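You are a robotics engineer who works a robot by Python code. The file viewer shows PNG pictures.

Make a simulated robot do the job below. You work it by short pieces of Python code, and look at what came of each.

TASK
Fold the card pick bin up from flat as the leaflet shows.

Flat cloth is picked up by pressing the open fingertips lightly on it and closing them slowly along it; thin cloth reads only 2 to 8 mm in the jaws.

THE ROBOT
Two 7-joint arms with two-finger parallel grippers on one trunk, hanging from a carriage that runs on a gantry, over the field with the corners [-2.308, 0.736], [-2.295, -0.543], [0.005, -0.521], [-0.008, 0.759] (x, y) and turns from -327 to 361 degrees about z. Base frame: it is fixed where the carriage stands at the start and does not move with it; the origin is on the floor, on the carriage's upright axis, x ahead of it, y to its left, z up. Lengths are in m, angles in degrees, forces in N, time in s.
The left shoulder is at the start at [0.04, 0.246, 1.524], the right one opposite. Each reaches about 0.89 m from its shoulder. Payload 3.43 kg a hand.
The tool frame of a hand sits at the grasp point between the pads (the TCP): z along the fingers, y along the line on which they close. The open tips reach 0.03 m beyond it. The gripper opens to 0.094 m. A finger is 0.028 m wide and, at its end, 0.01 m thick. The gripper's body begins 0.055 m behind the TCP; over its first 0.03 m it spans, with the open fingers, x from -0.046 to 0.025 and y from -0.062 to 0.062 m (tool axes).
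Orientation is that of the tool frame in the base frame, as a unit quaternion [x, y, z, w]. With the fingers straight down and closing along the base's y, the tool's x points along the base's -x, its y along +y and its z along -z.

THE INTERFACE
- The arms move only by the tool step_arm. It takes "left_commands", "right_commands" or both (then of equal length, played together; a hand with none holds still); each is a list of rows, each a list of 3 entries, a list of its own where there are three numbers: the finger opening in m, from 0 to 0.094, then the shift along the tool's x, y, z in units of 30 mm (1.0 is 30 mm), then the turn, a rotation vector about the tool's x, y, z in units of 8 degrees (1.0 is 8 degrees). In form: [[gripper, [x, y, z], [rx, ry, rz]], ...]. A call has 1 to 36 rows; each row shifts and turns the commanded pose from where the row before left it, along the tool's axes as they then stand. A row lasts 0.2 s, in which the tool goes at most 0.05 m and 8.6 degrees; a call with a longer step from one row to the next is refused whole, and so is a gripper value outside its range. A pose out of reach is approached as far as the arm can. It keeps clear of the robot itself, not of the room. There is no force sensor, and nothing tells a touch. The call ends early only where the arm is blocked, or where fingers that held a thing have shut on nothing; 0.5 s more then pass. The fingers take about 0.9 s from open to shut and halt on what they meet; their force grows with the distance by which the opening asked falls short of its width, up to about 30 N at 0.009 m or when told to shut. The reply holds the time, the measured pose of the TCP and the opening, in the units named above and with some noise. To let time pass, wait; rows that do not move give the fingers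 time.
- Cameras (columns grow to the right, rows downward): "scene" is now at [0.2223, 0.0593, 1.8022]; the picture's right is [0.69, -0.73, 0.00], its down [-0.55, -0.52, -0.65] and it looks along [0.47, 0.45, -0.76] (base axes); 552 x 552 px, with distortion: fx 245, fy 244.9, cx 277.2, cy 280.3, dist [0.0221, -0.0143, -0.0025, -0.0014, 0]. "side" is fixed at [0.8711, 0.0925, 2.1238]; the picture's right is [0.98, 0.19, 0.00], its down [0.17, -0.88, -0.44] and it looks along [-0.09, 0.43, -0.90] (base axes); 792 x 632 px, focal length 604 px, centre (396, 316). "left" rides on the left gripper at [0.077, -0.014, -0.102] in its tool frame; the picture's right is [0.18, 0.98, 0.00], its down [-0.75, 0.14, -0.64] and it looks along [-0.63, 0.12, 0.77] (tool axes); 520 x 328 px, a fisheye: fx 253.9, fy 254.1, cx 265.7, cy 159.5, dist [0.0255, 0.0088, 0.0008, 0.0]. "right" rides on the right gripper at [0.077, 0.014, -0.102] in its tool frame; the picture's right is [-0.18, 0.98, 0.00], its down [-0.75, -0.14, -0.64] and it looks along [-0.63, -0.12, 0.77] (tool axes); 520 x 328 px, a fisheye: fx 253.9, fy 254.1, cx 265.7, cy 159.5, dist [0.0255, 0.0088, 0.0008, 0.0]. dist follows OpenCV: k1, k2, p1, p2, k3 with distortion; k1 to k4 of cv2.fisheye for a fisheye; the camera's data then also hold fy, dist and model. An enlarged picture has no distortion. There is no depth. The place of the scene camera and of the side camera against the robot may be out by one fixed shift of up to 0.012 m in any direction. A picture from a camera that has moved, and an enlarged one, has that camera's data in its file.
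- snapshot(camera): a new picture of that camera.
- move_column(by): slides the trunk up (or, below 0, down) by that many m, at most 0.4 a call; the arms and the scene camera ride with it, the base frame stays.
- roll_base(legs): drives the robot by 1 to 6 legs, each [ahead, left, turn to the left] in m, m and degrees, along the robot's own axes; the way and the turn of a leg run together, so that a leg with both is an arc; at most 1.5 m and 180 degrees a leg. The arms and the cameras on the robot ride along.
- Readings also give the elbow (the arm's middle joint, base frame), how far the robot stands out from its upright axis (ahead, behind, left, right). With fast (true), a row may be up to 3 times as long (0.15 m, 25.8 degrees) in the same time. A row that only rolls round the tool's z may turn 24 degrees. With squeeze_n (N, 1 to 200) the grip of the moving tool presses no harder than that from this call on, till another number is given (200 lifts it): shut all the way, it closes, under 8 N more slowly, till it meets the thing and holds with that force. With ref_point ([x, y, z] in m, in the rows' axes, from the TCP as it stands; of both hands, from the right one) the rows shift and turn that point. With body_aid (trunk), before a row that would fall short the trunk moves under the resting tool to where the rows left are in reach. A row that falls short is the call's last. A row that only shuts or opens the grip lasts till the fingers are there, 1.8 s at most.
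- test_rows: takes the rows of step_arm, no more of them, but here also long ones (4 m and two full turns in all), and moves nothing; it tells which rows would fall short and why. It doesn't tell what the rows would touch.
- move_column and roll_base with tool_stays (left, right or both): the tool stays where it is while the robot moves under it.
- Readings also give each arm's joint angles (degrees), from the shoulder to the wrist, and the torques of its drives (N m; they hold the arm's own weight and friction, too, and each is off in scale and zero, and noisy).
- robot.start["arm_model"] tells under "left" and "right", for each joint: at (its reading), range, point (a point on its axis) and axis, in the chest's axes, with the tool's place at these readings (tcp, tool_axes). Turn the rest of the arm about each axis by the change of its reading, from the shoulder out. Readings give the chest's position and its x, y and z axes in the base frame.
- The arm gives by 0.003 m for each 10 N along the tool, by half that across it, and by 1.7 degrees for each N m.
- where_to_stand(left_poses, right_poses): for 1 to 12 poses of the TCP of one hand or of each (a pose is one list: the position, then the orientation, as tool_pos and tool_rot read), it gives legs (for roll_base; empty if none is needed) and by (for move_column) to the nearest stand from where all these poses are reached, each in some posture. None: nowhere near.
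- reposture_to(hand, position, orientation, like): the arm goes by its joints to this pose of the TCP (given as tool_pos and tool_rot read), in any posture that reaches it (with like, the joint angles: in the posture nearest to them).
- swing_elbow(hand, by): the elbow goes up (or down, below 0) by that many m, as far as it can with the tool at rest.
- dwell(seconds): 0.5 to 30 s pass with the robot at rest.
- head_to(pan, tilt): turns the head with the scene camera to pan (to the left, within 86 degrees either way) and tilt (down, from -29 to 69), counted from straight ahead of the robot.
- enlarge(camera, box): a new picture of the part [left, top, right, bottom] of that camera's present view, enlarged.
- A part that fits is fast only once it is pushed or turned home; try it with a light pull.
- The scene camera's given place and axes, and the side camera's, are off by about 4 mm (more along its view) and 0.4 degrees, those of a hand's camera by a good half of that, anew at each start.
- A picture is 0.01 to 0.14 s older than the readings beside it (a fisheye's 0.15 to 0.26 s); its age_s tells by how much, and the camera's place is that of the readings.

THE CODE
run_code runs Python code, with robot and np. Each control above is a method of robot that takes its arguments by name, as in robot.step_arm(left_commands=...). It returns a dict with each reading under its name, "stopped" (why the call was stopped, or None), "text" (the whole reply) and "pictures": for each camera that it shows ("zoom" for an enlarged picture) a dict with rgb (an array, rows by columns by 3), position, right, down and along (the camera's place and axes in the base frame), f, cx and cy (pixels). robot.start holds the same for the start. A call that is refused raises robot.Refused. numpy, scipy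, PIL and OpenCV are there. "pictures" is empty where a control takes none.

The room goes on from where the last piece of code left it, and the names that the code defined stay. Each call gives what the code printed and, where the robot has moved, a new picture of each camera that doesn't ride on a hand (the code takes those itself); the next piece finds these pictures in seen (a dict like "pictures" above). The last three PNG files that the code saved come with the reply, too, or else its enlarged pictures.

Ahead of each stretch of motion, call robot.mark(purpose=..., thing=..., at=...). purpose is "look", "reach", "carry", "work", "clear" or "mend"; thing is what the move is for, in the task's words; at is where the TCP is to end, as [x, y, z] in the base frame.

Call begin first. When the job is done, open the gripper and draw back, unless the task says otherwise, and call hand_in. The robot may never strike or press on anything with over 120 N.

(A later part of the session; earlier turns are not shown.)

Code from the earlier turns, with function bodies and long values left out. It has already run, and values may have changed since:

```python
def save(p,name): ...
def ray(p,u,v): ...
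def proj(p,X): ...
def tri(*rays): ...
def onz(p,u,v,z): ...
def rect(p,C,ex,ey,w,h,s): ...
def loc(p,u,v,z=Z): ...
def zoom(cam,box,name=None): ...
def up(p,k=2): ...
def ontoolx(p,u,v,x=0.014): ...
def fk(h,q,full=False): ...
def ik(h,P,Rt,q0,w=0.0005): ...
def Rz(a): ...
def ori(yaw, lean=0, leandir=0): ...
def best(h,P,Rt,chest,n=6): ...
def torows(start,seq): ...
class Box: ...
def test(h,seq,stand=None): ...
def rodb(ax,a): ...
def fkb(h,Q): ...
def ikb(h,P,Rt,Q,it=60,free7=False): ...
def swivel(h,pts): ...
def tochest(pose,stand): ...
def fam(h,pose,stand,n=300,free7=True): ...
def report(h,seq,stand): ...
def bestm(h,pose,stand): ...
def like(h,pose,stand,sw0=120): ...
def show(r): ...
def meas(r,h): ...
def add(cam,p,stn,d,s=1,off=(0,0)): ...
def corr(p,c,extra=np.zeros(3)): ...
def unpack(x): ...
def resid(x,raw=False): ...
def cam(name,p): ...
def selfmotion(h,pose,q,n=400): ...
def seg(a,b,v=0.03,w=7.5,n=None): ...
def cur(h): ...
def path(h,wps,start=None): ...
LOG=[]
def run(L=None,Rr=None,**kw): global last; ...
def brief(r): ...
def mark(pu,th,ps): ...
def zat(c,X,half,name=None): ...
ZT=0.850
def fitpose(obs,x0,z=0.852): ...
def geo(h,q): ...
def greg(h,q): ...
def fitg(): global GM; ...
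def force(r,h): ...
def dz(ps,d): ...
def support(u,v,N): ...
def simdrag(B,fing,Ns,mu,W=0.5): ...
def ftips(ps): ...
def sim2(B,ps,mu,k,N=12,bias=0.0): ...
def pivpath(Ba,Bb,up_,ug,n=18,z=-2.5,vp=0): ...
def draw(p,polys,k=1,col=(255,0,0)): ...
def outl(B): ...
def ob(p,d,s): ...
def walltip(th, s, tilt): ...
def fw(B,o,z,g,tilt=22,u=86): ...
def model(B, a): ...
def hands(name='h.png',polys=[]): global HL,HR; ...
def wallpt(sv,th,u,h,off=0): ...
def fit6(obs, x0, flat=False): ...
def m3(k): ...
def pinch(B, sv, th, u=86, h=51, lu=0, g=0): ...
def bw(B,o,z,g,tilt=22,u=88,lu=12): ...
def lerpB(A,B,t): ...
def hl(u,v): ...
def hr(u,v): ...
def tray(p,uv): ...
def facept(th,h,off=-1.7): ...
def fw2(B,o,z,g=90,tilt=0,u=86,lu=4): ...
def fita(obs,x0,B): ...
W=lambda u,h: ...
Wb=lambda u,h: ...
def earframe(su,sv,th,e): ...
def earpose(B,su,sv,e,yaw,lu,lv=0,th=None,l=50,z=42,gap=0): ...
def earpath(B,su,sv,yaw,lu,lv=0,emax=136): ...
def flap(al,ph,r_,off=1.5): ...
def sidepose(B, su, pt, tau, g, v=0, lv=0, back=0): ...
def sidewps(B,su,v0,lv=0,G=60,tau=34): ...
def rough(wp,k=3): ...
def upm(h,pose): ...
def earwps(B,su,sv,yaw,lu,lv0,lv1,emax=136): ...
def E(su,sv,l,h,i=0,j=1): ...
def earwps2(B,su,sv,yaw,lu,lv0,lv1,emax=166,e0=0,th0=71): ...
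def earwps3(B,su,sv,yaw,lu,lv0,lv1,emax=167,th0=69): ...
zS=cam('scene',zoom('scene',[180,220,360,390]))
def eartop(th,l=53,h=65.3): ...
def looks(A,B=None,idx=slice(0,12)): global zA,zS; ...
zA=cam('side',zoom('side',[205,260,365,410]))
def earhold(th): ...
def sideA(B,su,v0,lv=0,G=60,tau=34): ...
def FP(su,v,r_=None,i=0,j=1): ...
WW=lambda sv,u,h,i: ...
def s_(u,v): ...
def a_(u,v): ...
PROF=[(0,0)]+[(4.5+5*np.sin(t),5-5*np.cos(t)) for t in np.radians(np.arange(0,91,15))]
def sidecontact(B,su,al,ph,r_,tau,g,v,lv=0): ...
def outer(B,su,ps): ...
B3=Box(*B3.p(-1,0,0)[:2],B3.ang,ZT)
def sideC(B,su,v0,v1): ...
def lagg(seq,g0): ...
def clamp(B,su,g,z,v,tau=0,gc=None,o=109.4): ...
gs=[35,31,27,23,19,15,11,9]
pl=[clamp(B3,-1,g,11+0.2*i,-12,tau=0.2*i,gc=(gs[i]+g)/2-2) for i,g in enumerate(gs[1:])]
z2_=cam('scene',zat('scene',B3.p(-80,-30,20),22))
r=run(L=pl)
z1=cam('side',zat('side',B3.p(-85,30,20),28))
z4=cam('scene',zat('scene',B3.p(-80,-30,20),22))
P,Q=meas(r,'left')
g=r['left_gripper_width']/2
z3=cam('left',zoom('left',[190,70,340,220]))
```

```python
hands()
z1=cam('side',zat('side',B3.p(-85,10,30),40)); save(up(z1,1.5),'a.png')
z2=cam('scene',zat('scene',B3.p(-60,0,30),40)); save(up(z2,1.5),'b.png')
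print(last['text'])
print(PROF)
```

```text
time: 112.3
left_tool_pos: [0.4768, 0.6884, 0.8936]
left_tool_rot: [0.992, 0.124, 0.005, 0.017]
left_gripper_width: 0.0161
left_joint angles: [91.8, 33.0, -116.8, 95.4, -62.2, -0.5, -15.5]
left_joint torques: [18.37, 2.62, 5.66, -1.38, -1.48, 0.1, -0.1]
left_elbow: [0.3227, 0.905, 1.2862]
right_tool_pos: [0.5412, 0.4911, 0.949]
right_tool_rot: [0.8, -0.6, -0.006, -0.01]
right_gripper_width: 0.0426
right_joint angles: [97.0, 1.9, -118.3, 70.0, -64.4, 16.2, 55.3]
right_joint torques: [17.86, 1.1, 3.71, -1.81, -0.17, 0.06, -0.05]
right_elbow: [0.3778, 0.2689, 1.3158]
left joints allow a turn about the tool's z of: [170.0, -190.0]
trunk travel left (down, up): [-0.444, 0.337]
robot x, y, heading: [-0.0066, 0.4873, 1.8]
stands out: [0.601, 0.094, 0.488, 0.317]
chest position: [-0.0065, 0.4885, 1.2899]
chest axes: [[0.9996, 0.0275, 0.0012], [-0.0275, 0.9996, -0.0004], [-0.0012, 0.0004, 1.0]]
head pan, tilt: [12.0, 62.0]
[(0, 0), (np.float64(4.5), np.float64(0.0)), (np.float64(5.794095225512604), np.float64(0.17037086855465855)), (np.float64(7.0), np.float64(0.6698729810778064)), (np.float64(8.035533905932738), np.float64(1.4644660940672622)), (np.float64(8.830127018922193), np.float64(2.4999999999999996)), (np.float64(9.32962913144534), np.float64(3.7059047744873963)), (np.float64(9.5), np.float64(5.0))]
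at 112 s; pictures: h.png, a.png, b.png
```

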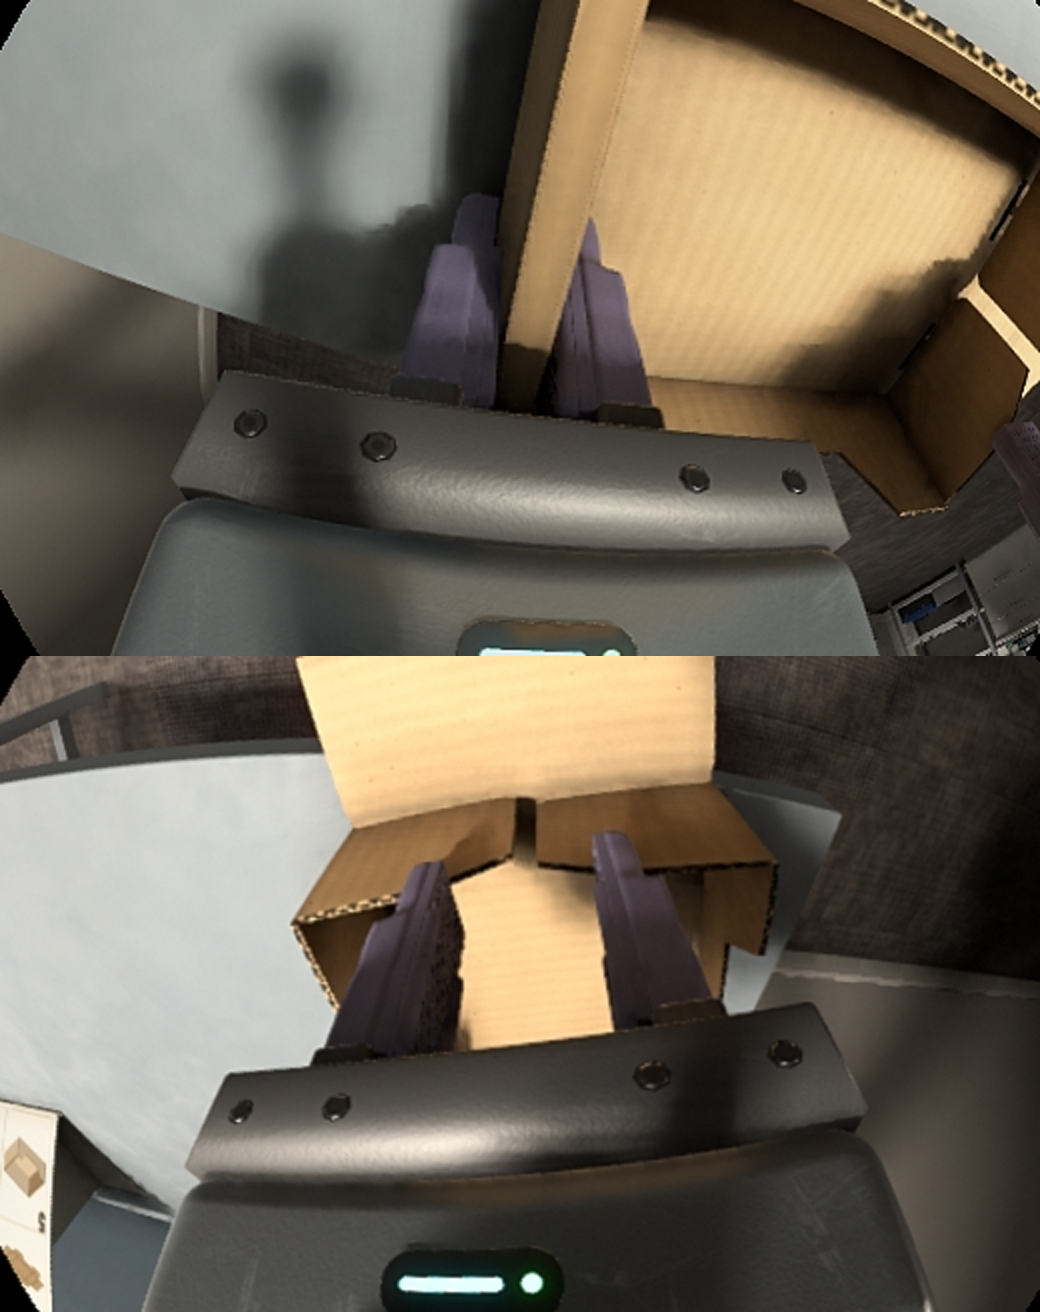

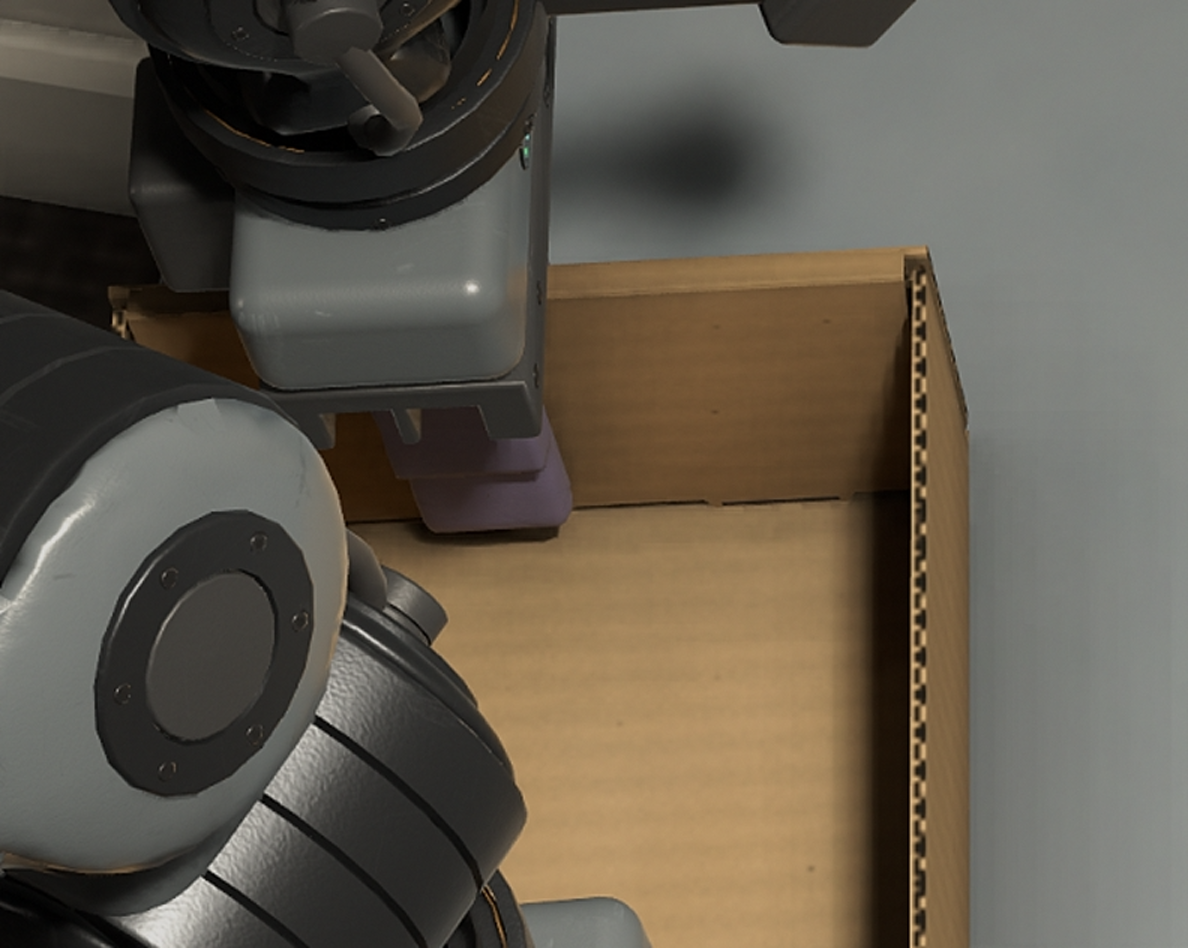

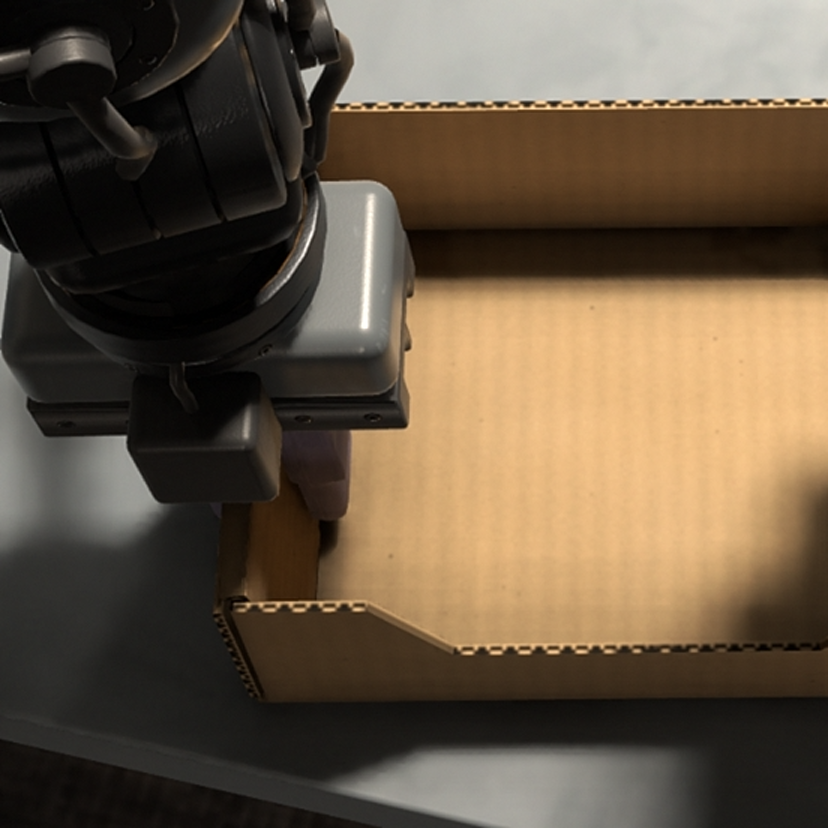

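```python
z1=cam('side',zat('side',B3.p(-90,42,5),14)); 
im=up(z1,1.5).astype(float); save((255*(im/255)**0.6).astype(np.uint8),'a.png')
z2=cam('side',zat('side',B3.p(-103,70,72),10)); im=up(z2,1.2).astype(float); save((255*(im/255)**0.7).astype(np.uint8),'b.png')
z3=cam('scene',zat('scene',B3.p(-95,-55,40),16)); im=up(z3,1.8).astype(float); save((255*(im/255)**0.6).astype(np.uint8),'c.png')
print(force(last,'left'),force(last,'right'))
```

```text
(array([ 0.6, -4.8,  2.5]), array([-2.32,  2.75, -2.14, -1.32, -1.38, -0.3 , -0.11])) (array([-0.4,  1.8, 11.4]), array([-5.65,  0.28, -3.71,  0.47, -0.5 , -0.17, -0.05]))
at 112 s; pictures: a.png, b.png, c.png
```

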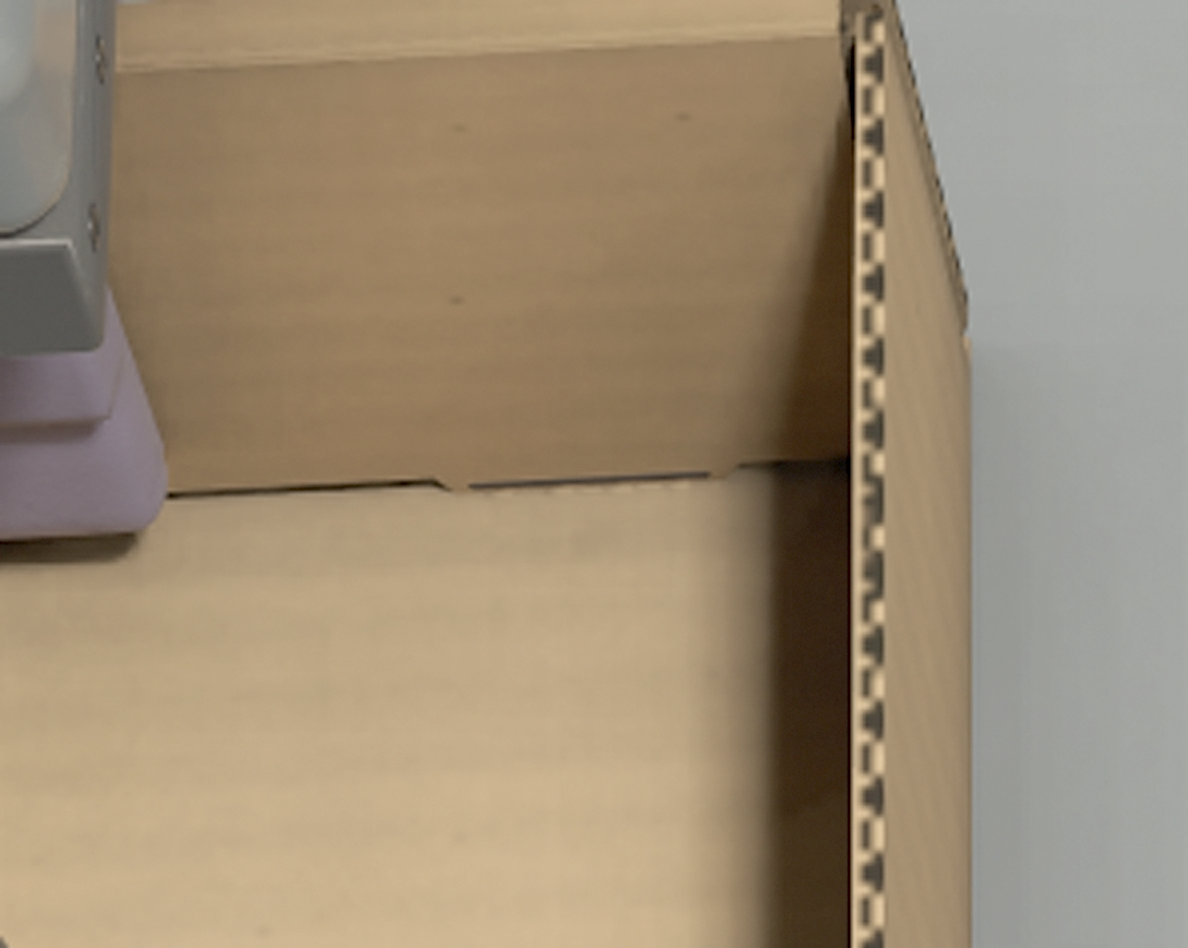

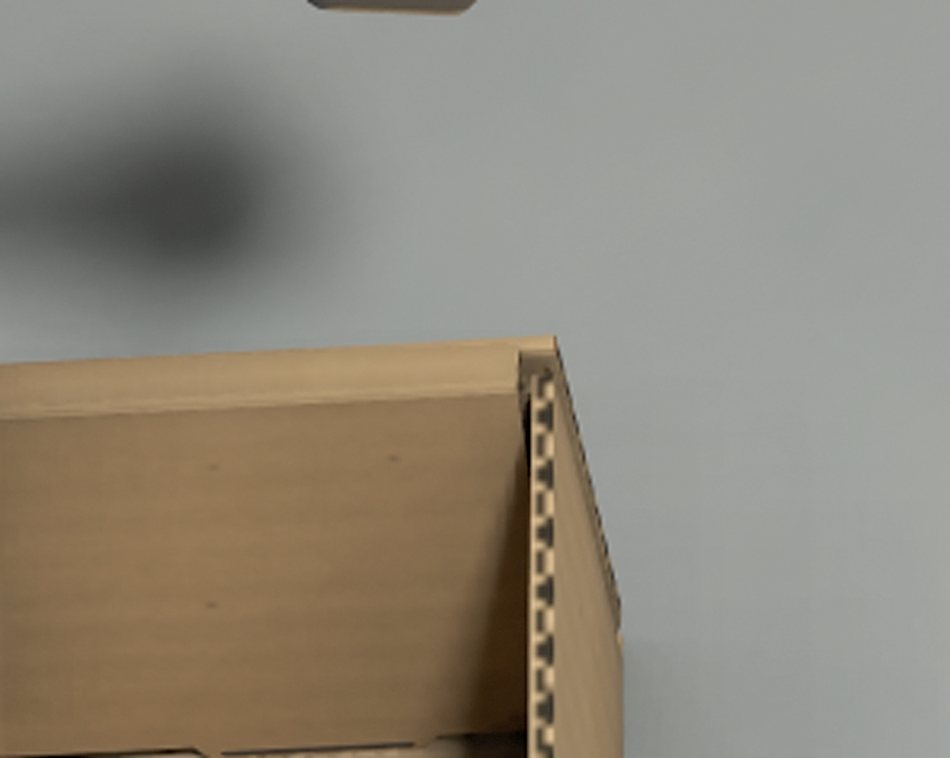

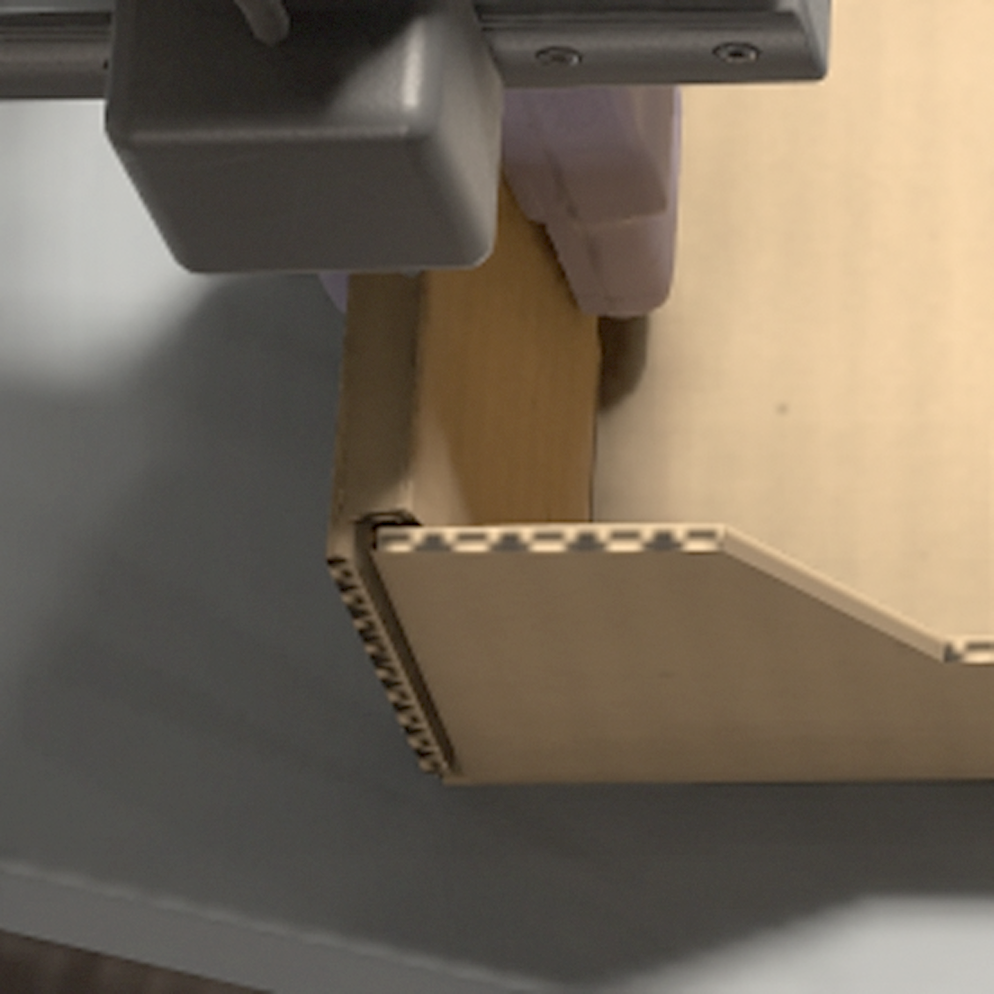

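```python
def gam(p,k=1,g=0.7,polys=[]):
    im=draw(p,polys,k).astype(float); return (255*(im/255)**g).astype(np.uint8)
z1=cam('scene',zat('scene',B3.p(262,-40,0),8)); save(gam(z1,1.6,.8),'a.png')
z2=cam('side',zat('side',B3.p(262,40,0),10)); save(gam(z2,1.2,.8),'b.png')
z3=cam('left',zoom('left',[440,70,520,190])); save(gam(z3,2,.8),'c.png')
print(z1['rgb'].shape,z2['rgb'].shape,z3['rgb'].shape)
```

```text
(552, 552, 3) (632, 792, 3) (520, 520, 3)
at 112 s; pictures: a.png, b.png, c.png
```

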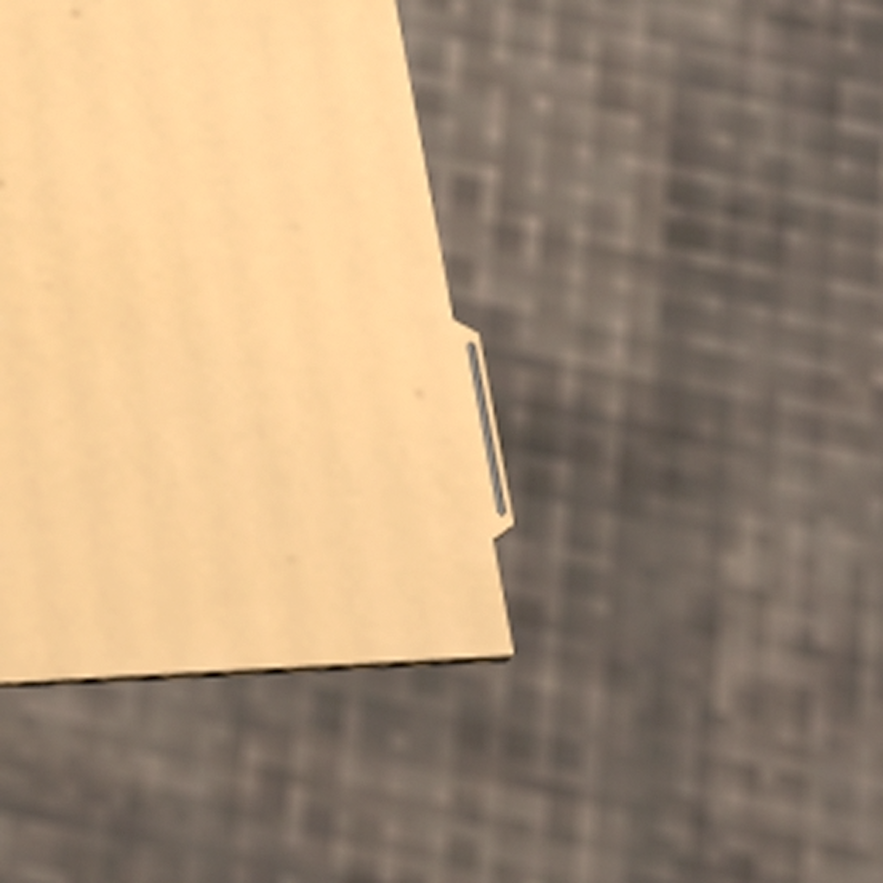

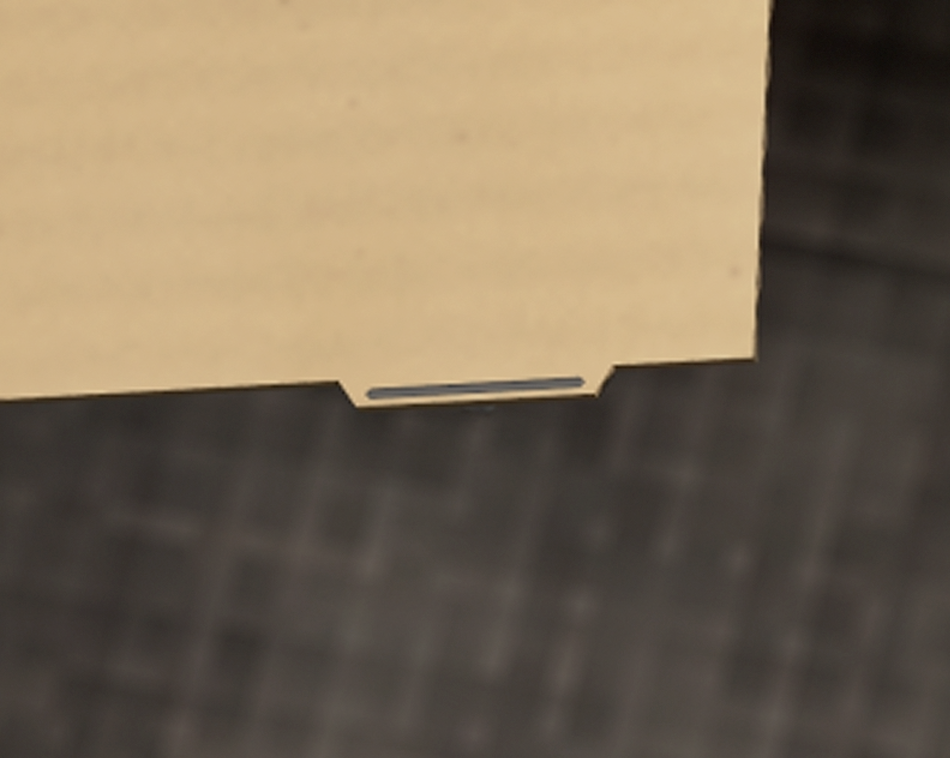

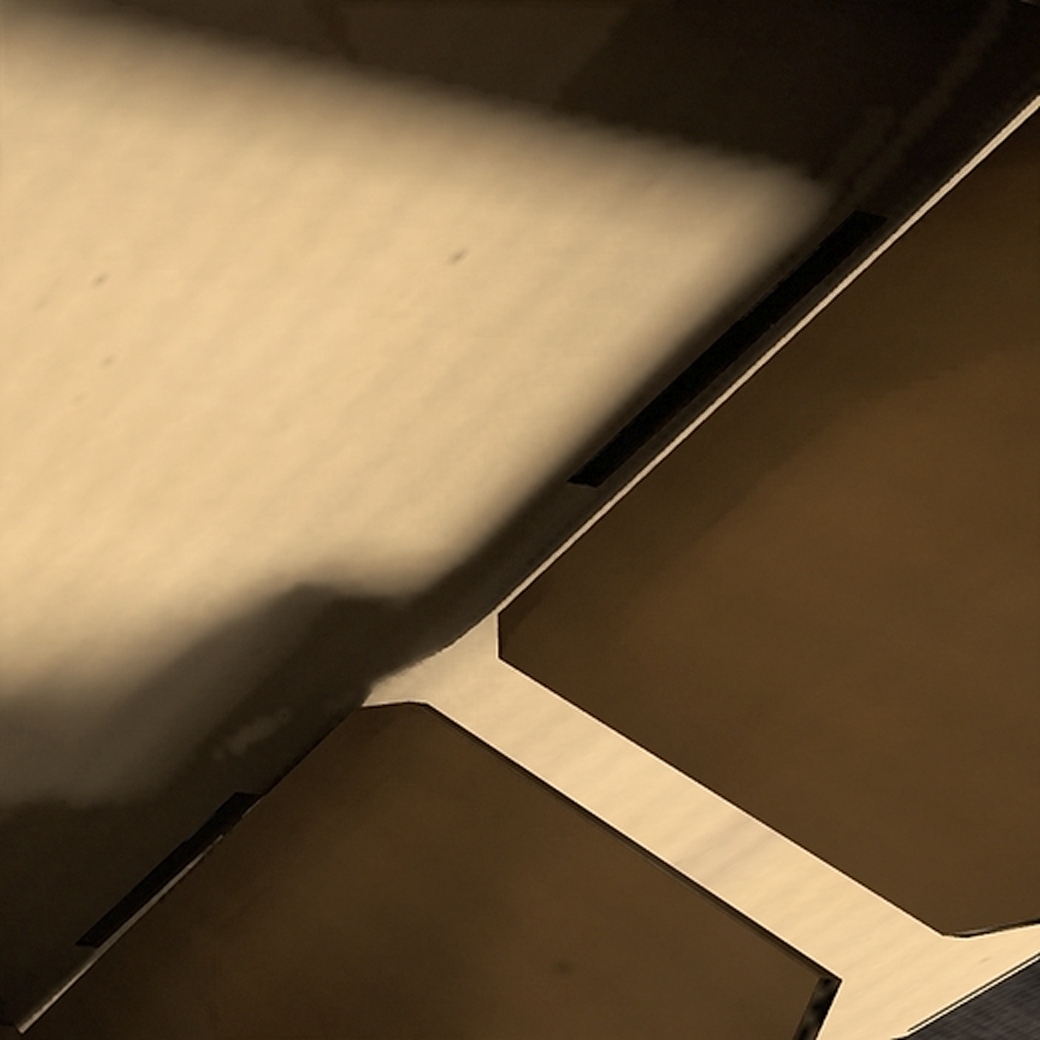

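```python
def st(h='left',B=None,r=None):
    B=B or B3; r=r or last; P,Q=meas(r,h); g=r[h+'_gripper_width']; T=P+Q.apply([0,0,.03]); d=B.inv(P)-B.inv(T)
    print(h,'tip',np.round(B.inv(T),1),'g',round(g*1000,1),'lean u,v',np.round(np.degrees(np.arctan2(d[:2],d[2])),1),'F',force(r,h)[0])
st()
a1=clamp(B3,-1,21,12.4,-12,tau=0.8,o=109.8)
a2=clamp(B3,-1,21,9,-12,tau=-0.5,o=109.8)
a3=(a2[0],a2[1],0.0)
a4=clamp(B3,-1,9,9.6,-12,tau=2.5,gc=0,o=107.5)
mark('mend','left inner wall tabs into slots',a4)
run(L=[a1]+seg(a1,a2,n=2)+[a3]); st()
run(L=seg(a3,a4,n=2)); st()
z1=cam('side',zat('side',B3.p(-90,42,5),14)); save(gam(z1,1.3,.6),'a.png')
z3=cam('scene',zat('scene',B3.p(-95,-55,40),16)); save(gam(z3,1.6,.6),'c.png')
```

```text
left tip [-99.4 -12.1  13.6] g 16.1 lean u,v [-2.  -0.3] F [ 0.6 -4.8  2.5]
STOPPED stopped in row 4 (right hand): the arm was blocked; the commanded pose is now the measured one time: 113.8
left_tool_pos: [0.4769, 0.6866, 0.8913]
left_tool_rot: [0.992, 0.125, 0.003, 0.005]
left_gripper_width: 0.0131
left_joint angles: [91.4, 31.3, -116.9, 94.2, -63.3, -0.6, -14.8]
left_joint torques: [19.88, 0.68, 7.88, -0.87, 0.19, 0.27, -0.09]
left_elbow: [0.3263, 0.8962, 1.2861]
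right_tool_pos: [0.5406, 0.4919, 0.9487]
right_tool_rot: [0.8, -0.599, -0.005, -0.008]
right_gripper_width: 0.0429
right_joint angles: [97.2, 2.0, -118.3, 70.2, -64.6, 16.2, 55.3]
right_joint torques: [22.1, 0.23, 5.73, -3.1, 0.19, 0.13, -0.05]
right_elbow: [0.3779, 0.268, 1.3164]
left joints allow a turn about the tool's z of: [170.0, -190.0]
trunk travel left (down, up): [-0.443, 0.338]
robot x, y, heading: [-0.0067, 0.4874, 1.8]
stands out: [0.6, 0.094, 0.48, 0.317]
chest position: [-0.0071, 0.4893, 1.2902]
chest axes: [[0.9996, 0.0277, 0.0004], [-0.0277, 0.9996, 0.0002], [-0.0004, -0.0002, 1.0]]
head pan, tilt: [12.0, 62.0]
stopped in row 4 (right hand): the arm was blocked; the commanded pose is now the measured one
t 113.8 chest [-0.0071, 0.4893, 1.2902]
left [0.4769 0.6866 0.8913] err mm [-0.5 -0.5  2.3] deg [-1.  -0.5 -0.1] g 0.0131 
   q [91.4, 31.3, -116.9, 94.2, -63.3, -0.6, -14.8] tq [19.88, 0.68, 7.88, -0.87, 0.19, 0.27, -0.09] elb [0.3263, 0.8962, 1.2861]
right [0.5406 0.4919 0.9487] err mm [1.4 0.  5.4] deg [ 0.1 -0.4 -0.4] g 0.0429 
   q [97.2, 2.0, -118.3, 70.2, -64.6, 16.2, 55.3] tq [22.1, 0.23, 5.73, -3.1, 0.19, 0.13, -0.05] elb [0.3779, 0.268, 1.3164]
left tip [-98.4 -12.4  11.3] g 13.1 lean u,v [-0.6 -0.3] F [-1.3  0.4  2.3]
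t 115.6 chest [-0.0073, 0.4891, 1.2902]
left [0.4744 0.692  0.8898] err mm [-1.7 -0.2  0.2] deg [ 1.2  0.1 -0.1] g 0.0134 
   q [91.4, 32.7, -116.9, 94.8, -62.6, -0.8, -15.6] tq [20.83, 2.11, 9.53, -0.81, 0.8, 0.76, -0.14] elb [0.3189, 0.9029, 1.2849]
right [0.5407 0.4915 0.9504] err mm [ 1.5 -0.4  7.1] deg [ 0.2 -0.3 -0.3] g 0.0408 
   q [97.2, 1.7, -118.3, 69.6, -64.8, 16.7, 55.0] tq [21.96, 0.54, 5.64, -3.14, 0.08, 0.01, -0.02] elb [0.3776, 0.2714, 1.3171]
left tip [-103.9  -13.6    9.8] g 13.4 lean u,v [-1.3 -0.2] F [-1.   2.4 -0.9]
at 116 s; pictures: scene, side, a.png, c.png
```

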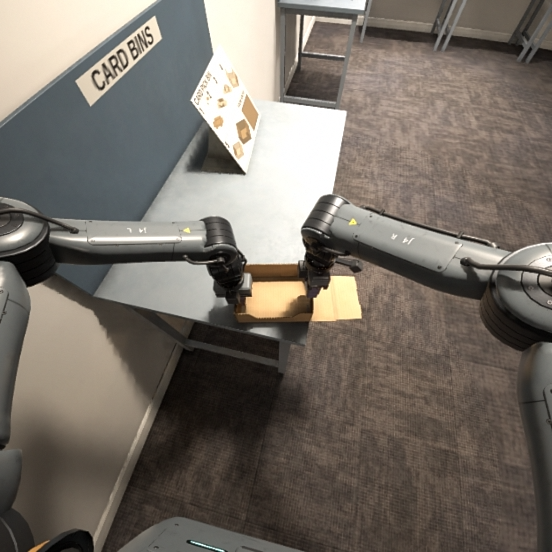

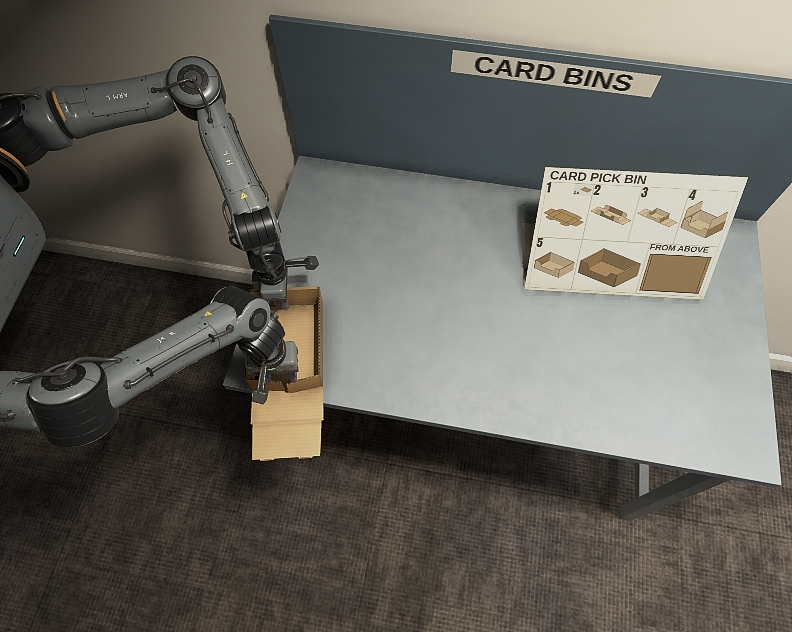

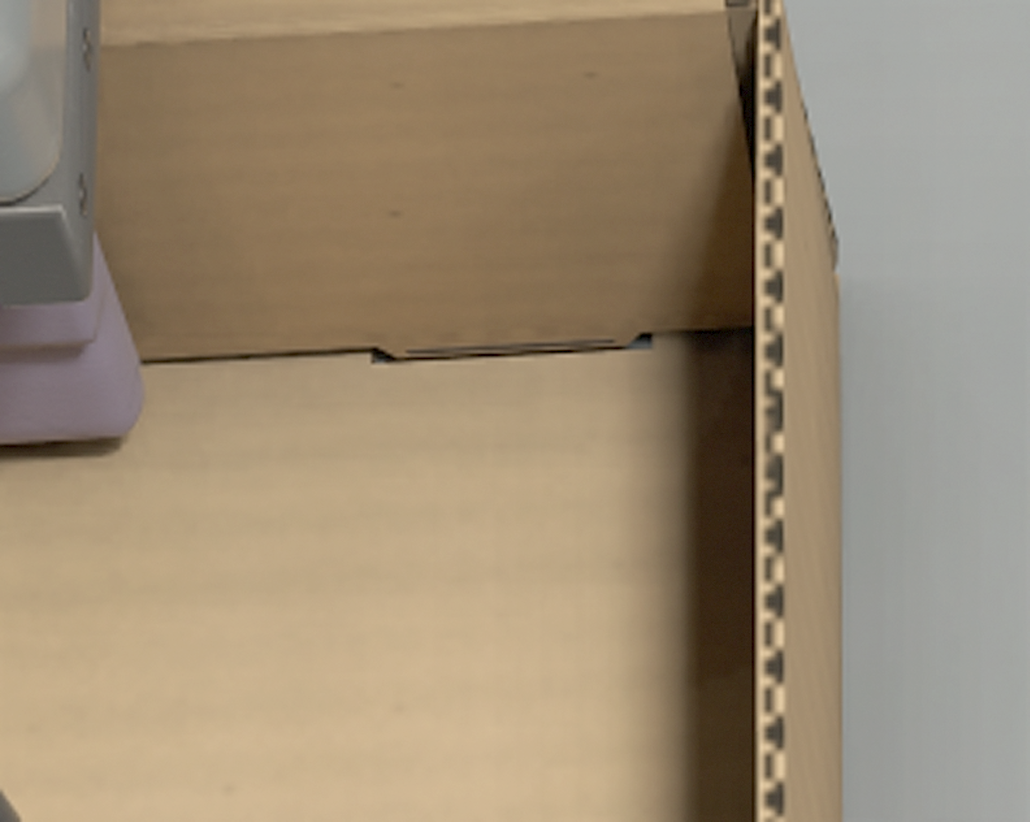

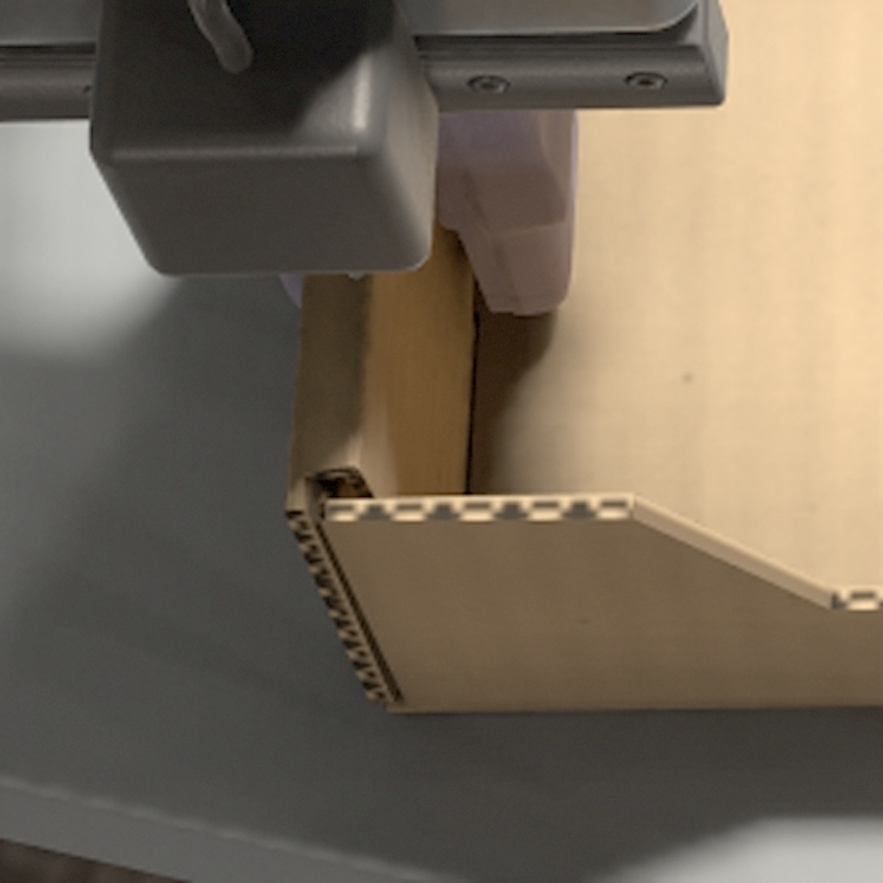

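```python
a5=clamp(B3,-1,9,-1.5,-12,tau=0.2,gc=0,o=107.8)
mark('work','left inner wall tabs into slots',a5)
run(L=seg(a4,a5,n=4),squeeze_n=12); st()
z1=cam('side',zat('side',B3.p(-90,42,5),14)); save(gam(z1,1.3,.6),'a.png')
z3=cam('scene',zat('scene',B3.p(-95,-55,40),16)); save(gam(z3,1.6,.6),'c.png')
r=robot.snapshot(camera='left'); print(r.keys())
```

```text
t 116.8 chest [-0.0068, 0.4898, 1.2901]
left [0.4779 0.6891 0.8851] err mm [ 1.6 -2.2  6.6] deg [-0.3 -0.2  0. ] g 0.0139 
   q [90.8, 31.5, -117.0, 93.5, -62.8, -0.8, -15.6] tq [14.74, 0.72, 6.3, -0.61, 1.29, 0.31, -0.14] elb [0.3226, 0.8985, 1.28]
right [0.5409 0.4916 0.95  ] err mm [ 1.7 -0.3  6.7] deg [ 0.1 -0.4 -0.1] g 0.0407 
   q [97.2, 1.9, -118.3, 69.9, -64.7, 16.4, 55.1] tq [22.62, 0.71, 6.06, -3.14, 0.21, 0.17, -0.07] elb [0.3773, 0.2695, 1.3184]
left tip [-100.6  -10.9    5.1] g 13.9 lean u,v [-0.6 -0.2] F [-3.1  3.7 14.4]
dict_keys(['stopped', 'text', 'taken', 'pictures'])
at 117 s; pictures: scene, side, a.png, c.png
```

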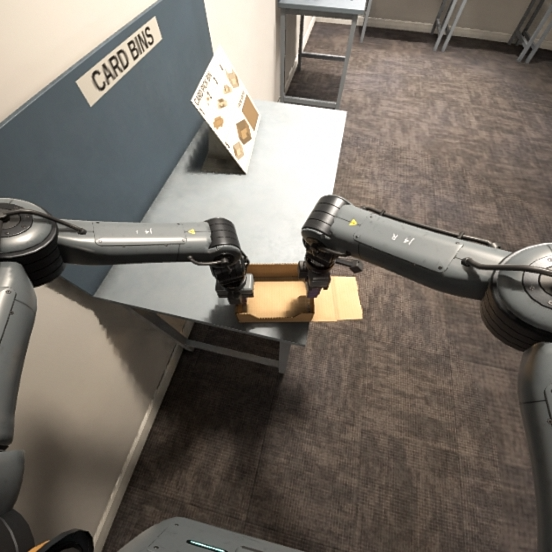

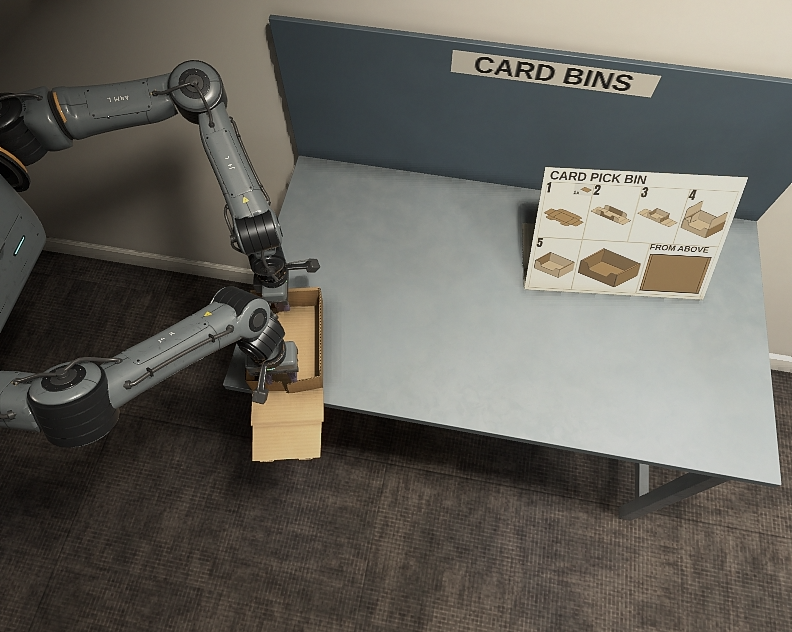

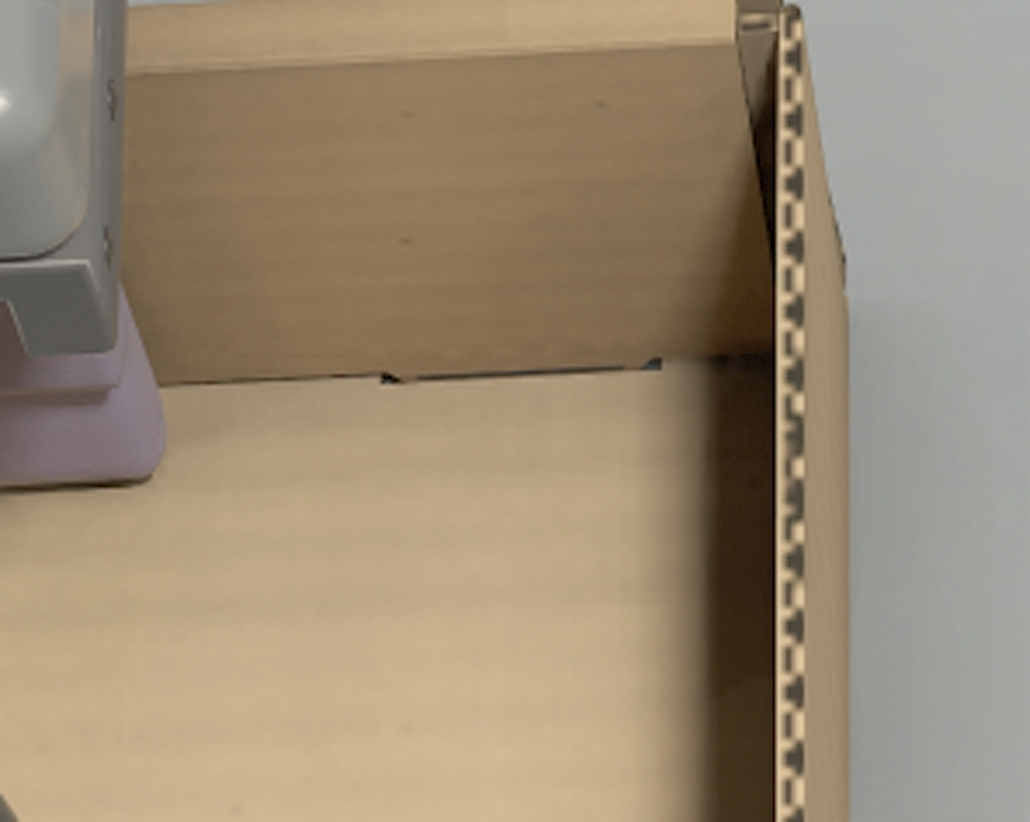

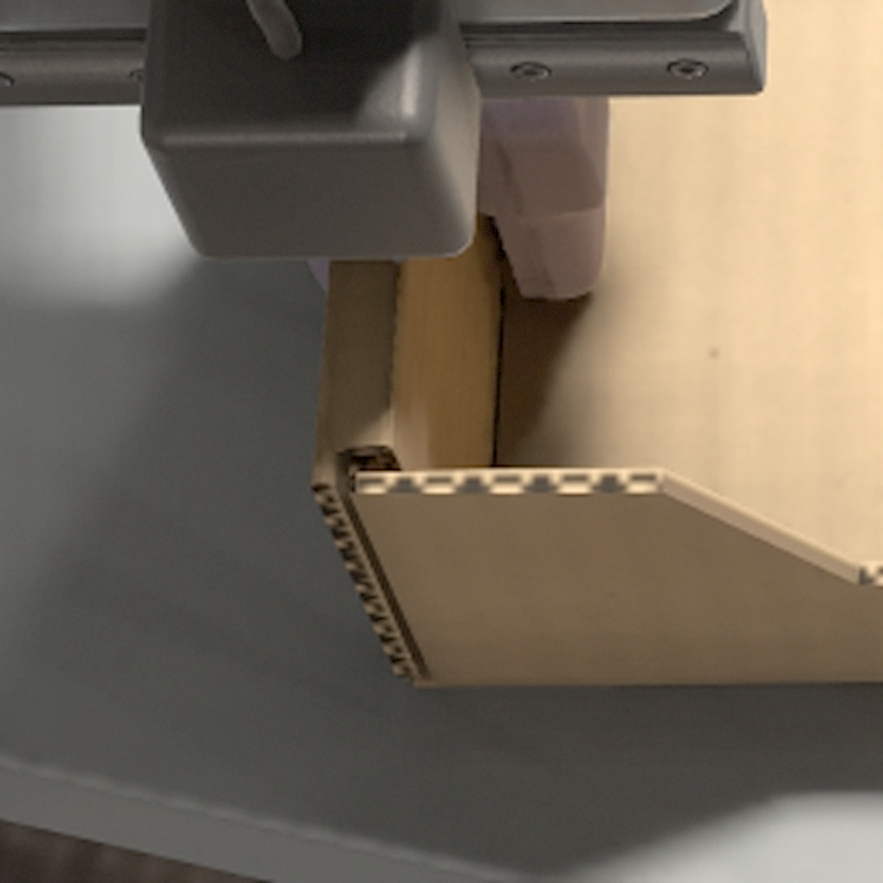

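```python
c=B3.p(4,1,0); B4=Box(c[0],c[1],-75.57,ZT)
A4=dict(F=88,B=88,FL=90,BL=90,FR=89,BR=85,L=(90,85,95),R=(0,0,0))
looks(None,B4)
m=model(B4,A4)
save(draw(zS,m,2),'a.png'); save(draw(zA,m,1.5),'b.png'); save(np.vstack([draw(HL,m,2),draw(HR,m,2)]),'h.png')
```

```text
at 117 s; pictures: a.png, b.png, h.png
```

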